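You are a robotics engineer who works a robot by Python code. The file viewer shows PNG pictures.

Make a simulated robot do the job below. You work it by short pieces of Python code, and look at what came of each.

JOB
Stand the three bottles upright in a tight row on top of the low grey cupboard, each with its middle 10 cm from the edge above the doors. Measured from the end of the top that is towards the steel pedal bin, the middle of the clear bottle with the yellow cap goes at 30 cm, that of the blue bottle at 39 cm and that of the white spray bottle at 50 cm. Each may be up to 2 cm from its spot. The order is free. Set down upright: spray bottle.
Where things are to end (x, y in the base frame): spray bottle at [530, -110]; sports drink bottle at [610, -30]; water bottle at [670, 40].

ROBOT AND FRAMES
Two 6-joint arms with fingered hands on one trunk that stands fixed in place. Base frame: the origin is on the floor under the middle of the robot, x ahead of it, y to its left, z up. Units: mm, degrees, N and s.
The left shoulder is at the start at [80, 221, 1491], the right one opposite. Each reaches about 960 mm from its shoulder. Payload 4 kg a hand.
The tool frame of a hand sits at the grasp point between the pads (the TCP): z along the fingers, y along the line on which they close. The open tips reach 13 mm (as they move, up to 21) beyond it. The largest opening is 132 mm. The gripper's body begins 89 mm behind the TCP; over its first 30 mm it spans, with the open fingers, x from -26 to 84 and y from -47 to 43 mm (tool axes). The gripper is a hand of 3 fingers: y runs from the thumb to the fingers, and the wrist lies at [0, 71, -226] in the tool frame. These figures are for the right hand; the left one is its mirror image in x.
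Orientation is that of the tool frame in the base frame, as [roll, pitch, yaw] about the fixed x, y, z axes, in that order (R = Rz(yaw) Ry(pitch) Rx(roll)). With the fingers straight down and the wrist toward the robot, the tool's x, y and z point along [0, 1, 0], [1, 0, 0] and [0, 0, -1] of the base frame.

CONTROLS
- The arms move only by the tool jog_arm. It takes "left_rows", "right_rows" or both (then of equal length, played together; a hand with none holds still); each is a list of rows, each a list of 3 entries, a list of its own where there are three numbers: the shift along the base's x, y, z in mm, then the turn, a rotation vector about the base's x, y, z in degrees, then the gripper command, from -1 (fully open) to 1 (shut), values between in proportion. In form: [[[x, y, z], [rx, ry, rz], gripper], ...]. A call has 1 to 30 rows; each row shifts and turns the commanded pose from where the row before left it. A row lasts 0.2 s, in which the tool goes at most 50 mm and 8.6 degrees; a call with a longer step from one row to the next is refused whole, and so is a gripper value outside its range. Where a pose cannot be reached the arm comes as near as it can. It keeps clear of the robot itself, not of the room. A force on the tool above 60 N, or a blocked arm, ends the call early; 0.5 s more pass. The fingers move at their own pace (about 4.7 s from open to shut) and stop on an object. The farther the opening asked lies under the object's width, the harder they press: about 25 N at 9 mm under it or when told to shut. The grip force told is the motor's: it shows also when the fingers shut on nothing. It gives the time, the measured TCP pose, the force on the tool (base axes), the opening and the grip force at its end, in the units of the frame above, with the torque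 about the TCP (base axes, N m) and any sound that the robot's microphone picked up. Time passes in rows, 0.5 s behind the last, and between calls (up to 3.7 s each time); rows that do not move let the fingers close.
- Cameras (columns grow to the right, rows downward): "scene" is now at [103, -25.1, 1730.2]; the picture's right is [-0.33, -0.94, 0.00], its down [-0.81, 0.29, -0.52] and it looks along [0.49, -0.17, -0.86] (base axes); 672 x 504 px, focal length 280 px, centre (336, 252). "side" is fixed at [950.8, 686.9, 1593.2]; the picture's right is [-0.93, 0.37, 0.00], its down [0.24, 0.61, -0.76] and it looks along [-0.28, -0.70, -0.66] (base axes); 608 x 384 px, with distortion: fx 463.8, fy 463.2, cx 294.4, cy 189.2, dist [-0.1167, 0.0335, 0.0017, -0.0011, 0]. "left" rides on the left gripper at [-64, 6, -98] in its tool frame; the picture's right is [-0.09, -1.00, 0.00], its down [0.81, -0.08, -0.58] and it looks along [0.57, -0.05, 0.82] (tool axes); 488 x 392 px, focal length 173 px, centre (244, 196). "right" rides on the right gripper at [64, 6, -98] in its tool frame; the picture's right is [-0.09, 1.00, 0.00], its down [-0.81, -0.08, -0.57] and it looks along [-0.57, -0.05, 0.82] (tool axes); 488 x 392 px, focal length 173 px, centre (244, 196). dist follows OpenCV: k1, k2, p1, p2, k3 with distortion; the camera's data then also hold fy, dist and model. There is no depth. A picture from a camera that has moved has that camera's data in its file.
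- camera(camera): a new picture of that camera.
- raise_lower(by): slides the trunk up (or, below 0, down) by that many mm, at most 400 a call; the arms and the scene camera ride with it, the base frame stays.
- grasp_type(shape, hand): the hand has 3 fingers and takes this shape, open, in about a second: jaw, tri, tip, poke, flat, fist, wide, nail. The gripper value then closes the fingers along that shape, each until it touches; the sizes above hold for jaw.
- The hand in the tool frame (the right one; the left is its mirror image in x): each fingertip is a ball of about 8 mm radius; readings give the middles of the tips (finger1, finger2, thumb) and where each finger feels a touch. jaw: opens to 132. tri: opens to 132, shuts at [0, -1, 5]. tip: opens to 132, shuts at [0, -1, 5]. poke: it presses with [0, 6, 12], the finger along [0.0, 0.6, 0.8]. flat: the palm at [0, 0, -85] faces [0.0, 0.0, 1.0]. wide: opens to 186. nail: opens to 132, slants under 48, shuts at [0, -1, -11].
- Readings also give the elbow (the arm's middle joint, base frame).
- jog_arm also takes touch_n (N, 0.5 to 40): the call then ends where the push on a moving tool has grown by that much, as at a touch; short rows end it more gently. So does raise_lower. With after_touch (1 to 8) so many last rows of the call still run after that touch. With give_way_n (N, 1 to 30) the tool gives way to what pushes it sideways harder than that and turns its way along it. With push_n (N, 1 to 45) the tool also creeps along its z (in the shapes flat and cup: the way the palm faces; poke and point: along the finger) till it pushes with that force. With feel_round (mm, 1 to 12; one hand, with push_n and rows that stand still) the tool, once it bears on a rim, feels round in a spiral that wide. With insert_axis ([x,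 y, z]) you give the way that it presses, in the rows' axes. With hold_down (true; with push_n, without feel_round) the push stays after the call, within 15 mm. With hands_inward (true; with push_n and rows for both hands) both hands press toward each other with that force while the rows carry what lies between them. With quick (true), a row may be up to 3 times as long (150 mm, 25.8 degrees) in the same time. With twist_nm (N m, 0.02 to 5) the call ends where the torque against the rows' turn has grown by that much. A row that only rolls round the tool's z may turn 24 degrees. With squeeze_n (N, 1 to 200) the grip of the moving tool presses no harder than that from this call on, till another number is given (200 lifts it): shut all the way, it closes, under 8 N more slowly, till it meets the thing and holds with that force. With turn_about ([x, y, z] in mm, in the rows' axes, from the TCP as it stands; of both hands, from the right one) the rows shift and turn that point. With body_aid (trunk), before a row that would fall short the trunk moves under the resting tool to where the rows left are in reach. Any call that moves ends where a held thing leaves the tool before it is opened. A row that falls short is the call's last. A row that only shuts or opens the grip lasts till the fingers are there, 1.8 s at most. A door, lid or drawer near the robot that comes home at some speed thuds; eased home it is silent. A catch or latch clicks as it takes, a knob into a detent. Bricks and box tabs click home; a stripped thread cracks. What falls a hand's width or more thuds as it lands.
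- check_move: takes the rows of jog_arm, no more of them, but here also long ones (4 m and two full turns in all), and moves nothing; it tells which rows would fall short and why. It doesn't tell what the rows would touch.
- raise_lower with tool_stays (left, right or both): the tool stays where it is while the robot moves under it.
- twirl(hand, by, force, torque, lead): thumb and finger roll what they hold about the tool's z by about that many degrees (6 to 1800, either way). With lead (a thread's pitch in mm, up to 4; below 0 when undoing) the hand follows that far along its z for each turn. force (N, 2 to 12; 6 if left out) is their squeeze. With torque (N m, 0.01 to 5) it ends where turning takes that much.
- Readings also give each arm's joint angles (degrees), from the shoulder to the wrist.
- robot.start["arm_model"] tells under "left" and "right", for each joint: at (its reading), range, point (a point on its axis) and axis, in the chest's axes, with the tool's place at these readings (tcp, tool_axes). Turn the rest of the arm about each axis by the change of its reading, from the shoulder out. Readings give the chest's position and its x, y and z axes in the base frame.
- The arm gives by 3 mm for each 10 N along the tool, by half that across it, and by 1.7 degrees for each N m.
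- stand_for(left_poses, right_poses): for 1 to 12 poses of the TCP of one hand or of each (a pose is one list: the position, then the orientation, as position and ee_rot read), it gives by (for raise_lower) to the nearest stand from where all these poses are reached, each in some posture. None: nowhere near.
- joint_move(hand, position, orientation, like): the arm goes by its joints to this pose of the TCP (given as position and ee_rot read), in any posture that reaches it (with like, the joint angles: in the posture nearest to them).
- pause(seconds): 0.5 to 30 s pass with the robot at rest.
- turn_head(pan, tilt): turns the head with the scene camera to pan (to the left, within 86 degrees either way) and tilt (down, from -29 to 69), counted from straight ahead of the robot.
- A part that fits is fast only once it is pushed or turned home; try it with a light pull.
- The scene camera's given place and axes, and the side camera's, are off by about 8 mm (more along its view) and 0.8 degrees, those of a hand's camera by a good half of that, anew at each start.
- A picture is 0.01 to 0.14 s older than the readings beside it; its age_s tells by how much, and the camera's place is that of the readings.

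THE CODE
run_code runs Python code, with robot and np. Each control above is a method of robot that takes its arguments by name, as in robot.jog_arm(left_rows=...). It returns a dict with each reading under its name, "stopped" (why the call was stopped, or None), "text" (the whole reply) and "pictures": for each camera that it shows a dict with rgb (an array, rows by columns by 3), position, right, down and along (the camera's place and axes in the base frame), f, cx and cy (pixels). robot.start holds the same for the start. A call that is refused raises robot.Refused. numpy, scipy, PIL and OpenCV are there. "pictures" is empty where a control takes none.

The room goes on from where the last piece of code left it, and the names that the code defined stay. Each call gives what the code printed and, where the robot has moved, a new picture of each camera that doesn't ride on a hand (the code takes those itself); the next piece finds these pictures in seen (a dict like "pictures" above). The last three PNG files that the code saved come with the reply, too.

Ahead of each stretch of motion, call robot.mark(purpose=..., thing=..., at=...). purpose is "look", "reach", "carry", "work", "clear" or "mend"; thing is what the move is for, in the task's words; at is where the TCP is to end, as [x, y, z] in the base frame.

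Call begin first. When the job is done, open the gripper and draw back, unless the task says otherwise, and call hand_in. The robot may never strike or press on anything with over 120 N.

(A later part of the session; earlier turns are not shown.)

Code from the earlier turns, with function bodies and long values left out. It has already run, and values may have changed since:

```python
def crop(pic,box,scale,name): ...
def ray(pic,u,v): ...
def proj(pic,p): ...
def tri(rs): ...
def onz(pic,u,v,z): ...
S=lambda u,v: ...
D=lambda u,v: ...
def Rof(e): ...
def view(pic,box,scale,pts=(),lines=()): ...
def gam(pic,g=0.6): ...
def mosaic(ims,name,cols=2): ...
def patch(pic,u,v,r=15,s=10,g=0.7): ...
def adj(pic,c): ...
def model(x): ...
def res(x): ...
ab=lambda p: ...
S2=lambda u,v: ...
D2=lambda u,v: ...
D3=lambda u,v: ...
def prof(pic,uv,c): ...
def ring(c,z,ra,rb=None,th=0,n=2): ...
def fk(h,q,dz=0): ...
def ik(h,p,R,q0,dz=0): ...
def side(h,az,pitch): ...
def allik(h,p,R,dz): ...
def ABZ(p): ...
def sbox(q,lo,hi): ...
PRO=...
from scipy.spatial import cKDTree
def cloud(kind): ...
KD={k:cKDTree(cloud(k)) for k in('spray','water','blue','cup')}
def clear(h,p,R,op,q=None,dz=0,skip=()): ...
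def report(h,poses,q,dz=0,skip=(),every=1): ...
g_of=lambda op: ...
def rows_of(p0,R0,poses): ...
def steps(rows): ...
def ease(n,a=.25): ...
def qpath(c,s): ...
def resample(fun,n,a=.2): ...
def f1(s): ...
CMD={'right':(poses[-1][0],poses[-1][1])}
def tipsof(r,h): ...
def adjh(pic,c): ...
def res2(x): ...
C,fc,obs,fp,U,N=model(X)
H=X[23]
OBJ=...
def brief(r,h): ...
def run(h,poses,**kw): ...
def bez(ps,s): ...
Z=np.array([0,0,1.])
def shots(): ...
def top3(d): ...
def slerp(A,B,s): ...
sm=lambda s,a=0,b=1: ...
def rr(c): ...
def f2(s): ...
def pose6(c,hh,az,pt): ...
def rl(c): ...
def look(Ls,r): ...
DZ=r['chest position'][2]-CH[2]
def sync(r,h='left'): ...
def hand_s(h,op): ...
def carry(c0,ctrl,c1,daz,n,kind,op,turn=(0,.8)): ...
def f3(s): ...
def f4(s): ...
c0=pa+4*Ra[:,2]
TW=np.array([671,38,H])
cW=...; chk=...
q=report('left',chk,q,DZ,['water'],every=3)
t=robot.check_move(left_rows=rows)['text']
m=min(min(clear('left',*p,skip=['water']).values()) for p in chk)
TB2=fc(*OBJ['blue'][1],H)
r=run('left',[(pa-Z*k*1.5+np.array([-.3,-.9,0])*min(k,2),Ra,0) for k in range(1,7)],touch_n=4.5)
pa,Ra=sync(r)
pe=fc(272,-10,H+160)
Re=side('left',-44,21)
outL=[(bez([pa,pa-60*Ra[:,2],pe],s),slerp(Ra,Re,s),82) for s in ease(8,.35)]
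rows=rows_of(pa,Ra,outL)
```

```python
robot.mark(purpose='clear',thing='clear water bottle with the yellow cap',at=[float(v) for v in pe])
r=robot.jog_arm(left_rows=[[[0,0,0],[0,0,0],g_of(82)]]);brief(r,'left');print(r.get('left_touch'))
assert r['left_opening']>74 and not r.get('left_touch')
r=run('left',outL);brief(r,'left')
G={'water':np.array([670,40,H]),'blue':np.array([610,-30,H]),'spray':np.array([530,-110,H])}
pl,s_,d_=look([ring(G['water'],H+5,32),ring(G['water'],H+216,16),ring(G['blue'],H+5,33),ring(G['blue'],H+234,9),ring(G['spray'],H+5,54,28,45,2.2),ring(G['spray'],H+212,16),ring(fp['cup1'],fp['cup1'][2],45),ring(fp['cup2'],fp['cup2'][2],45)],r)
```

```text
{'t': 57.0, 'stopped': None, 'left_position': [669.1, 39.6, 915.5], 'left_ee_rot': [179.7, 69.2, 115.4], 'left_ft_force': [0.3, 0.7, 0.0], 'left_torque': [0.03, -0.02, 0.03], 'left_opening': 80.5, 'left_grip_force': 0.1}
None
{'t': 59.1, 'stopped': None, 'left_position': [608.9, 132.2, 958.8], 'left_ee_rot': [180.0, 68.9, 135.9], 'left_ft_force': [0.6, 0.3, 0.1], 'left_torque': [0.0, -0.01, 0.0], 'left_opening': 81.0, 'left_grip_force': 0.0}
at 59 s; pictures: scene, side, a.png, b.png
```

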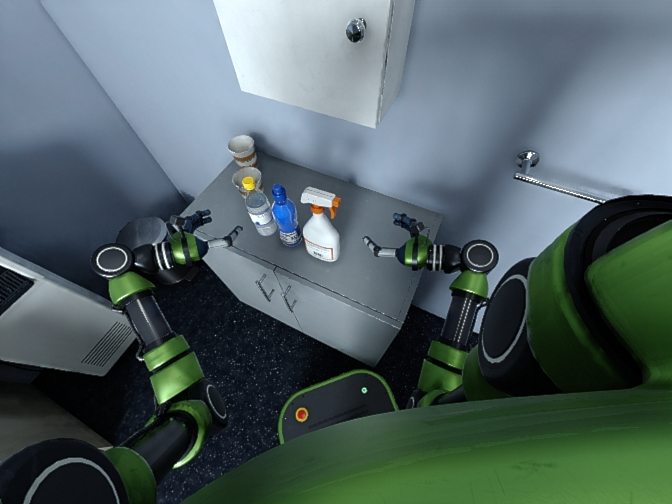

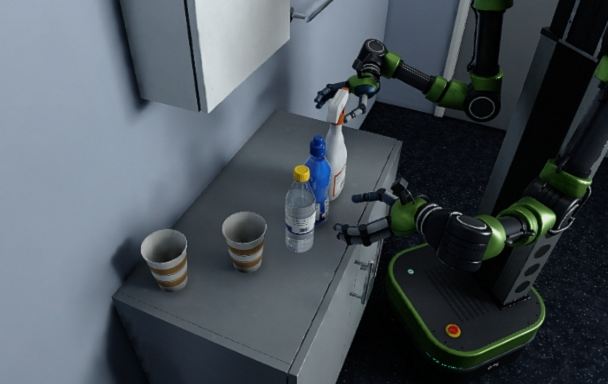

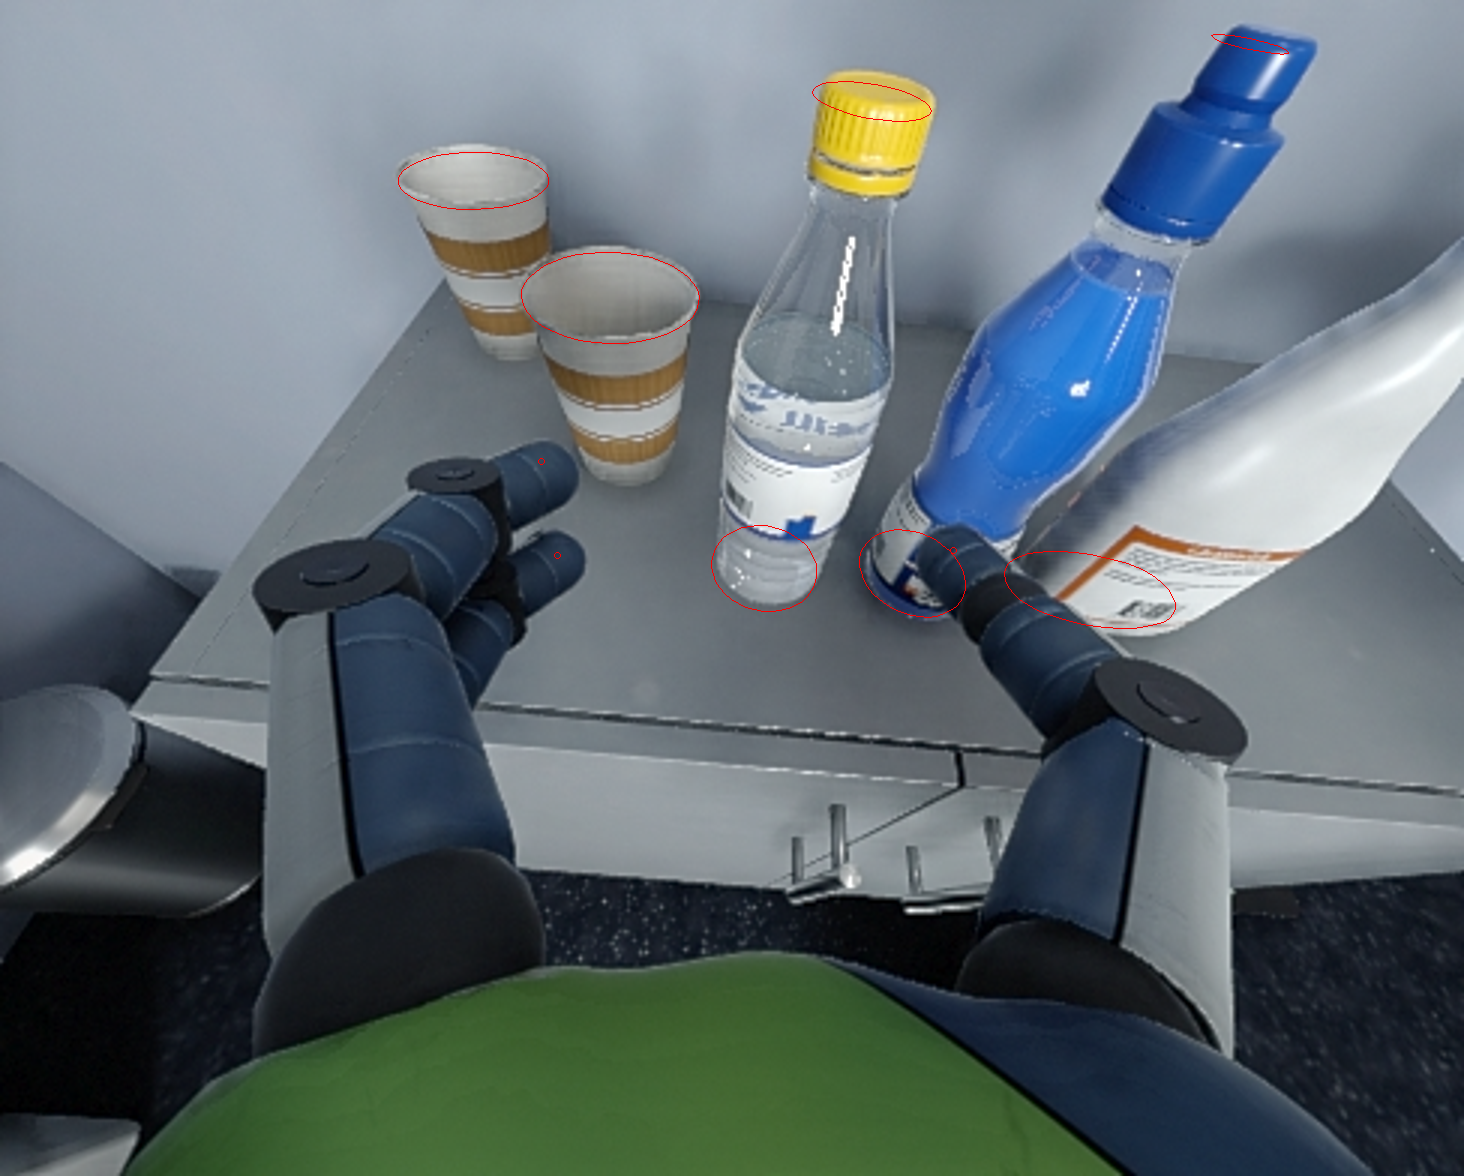

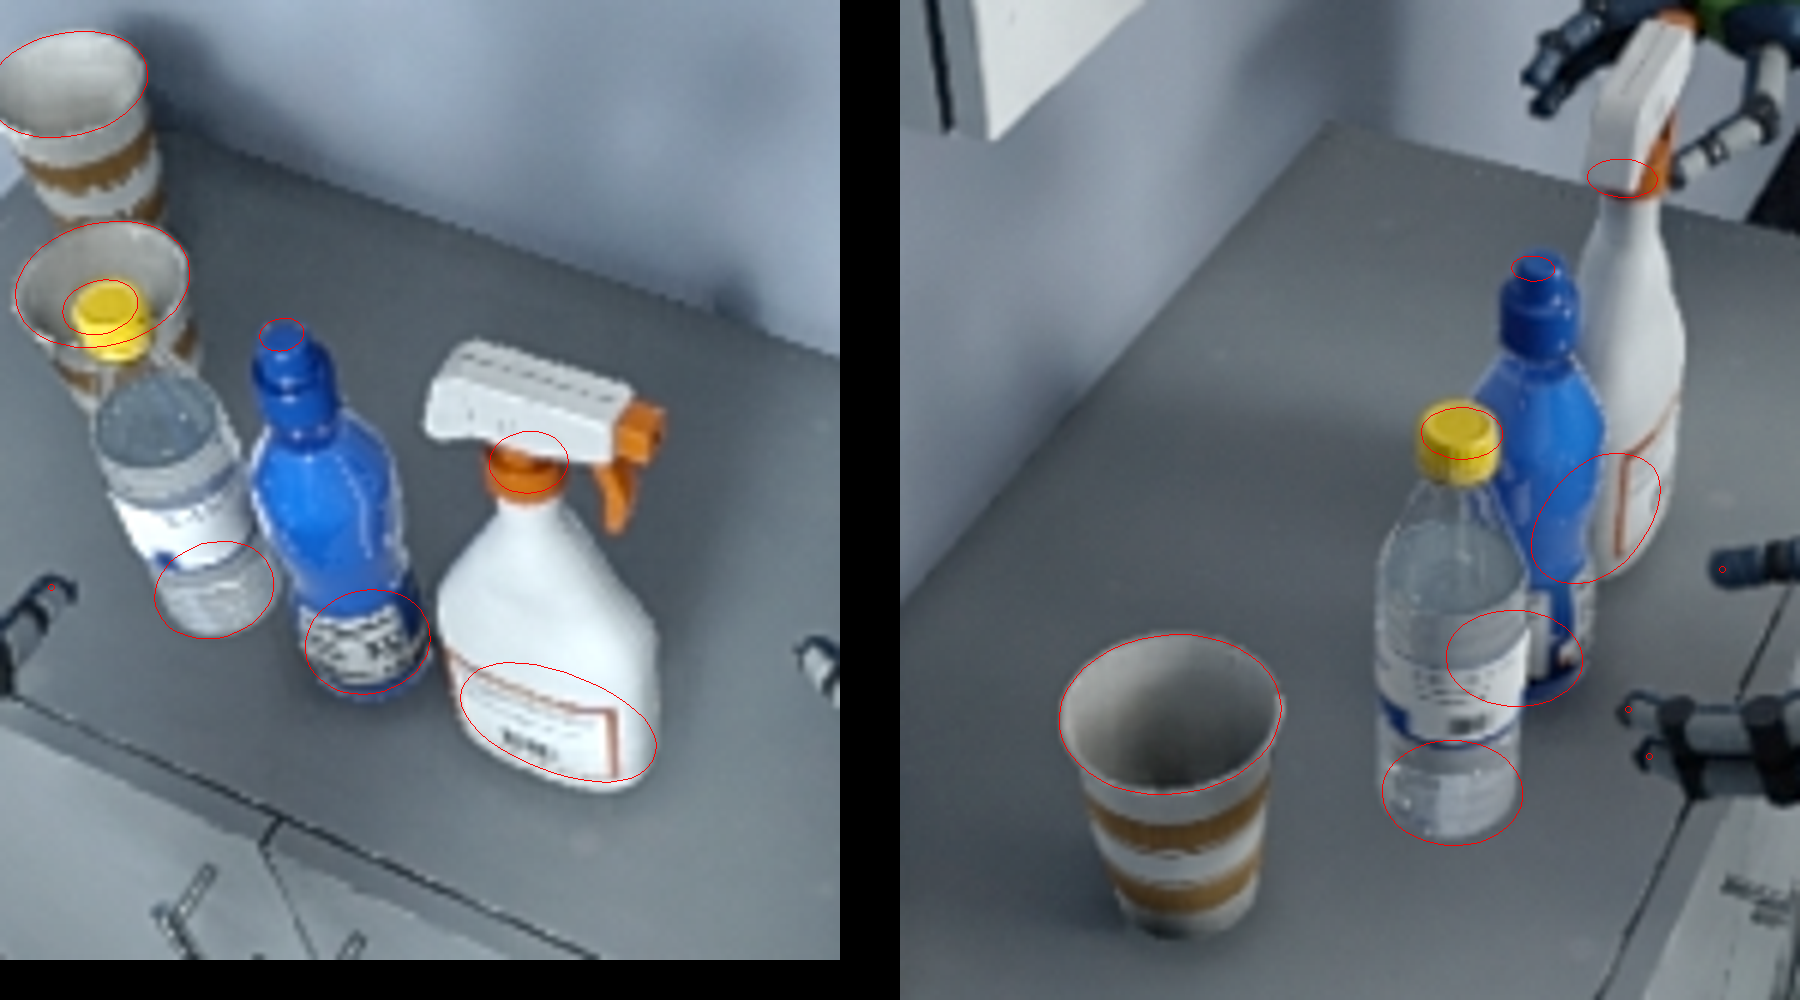

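```python
S4=lambda u,v:(230+u/6,130+v/6);D4=lambda u,v:(190+(u-900)/5,85+v/5)
for n,a,b in[('water',(107,305),(1458,425)),('blue',(283,336),(1541,266)),('spray',(525,468),(1629,178))]:
    p,e=tri([ray(s_,*S4(*a)),ray(d_,*D4(*b))]);print(n,p,'along/from edge/height',ab(p)-[0,0,H],'off given',round(float(np.linalg.norm((p-G[n])[:2])),1),np.round(e,1))
```

```text
water [ 669.8   36.6 1015.7] along/from edge/height [296.9 101.8 216.9] off given 3.4 [0.6 0.6]
blue [ 607.1  -29.8 1034. ] along/from edge/height [388.2 104.1 235.2] off given 2.9 [0.7 0.7]
spray [ 527.5 -107.8 1011.2] along/from edge/height [499.7 102.5 212.4] off given 3.3 [0.4 0.4]
at 59 s; pictures: none, as the robot has not moved
```

Request:
hand_in()

```text
Handed in.
```

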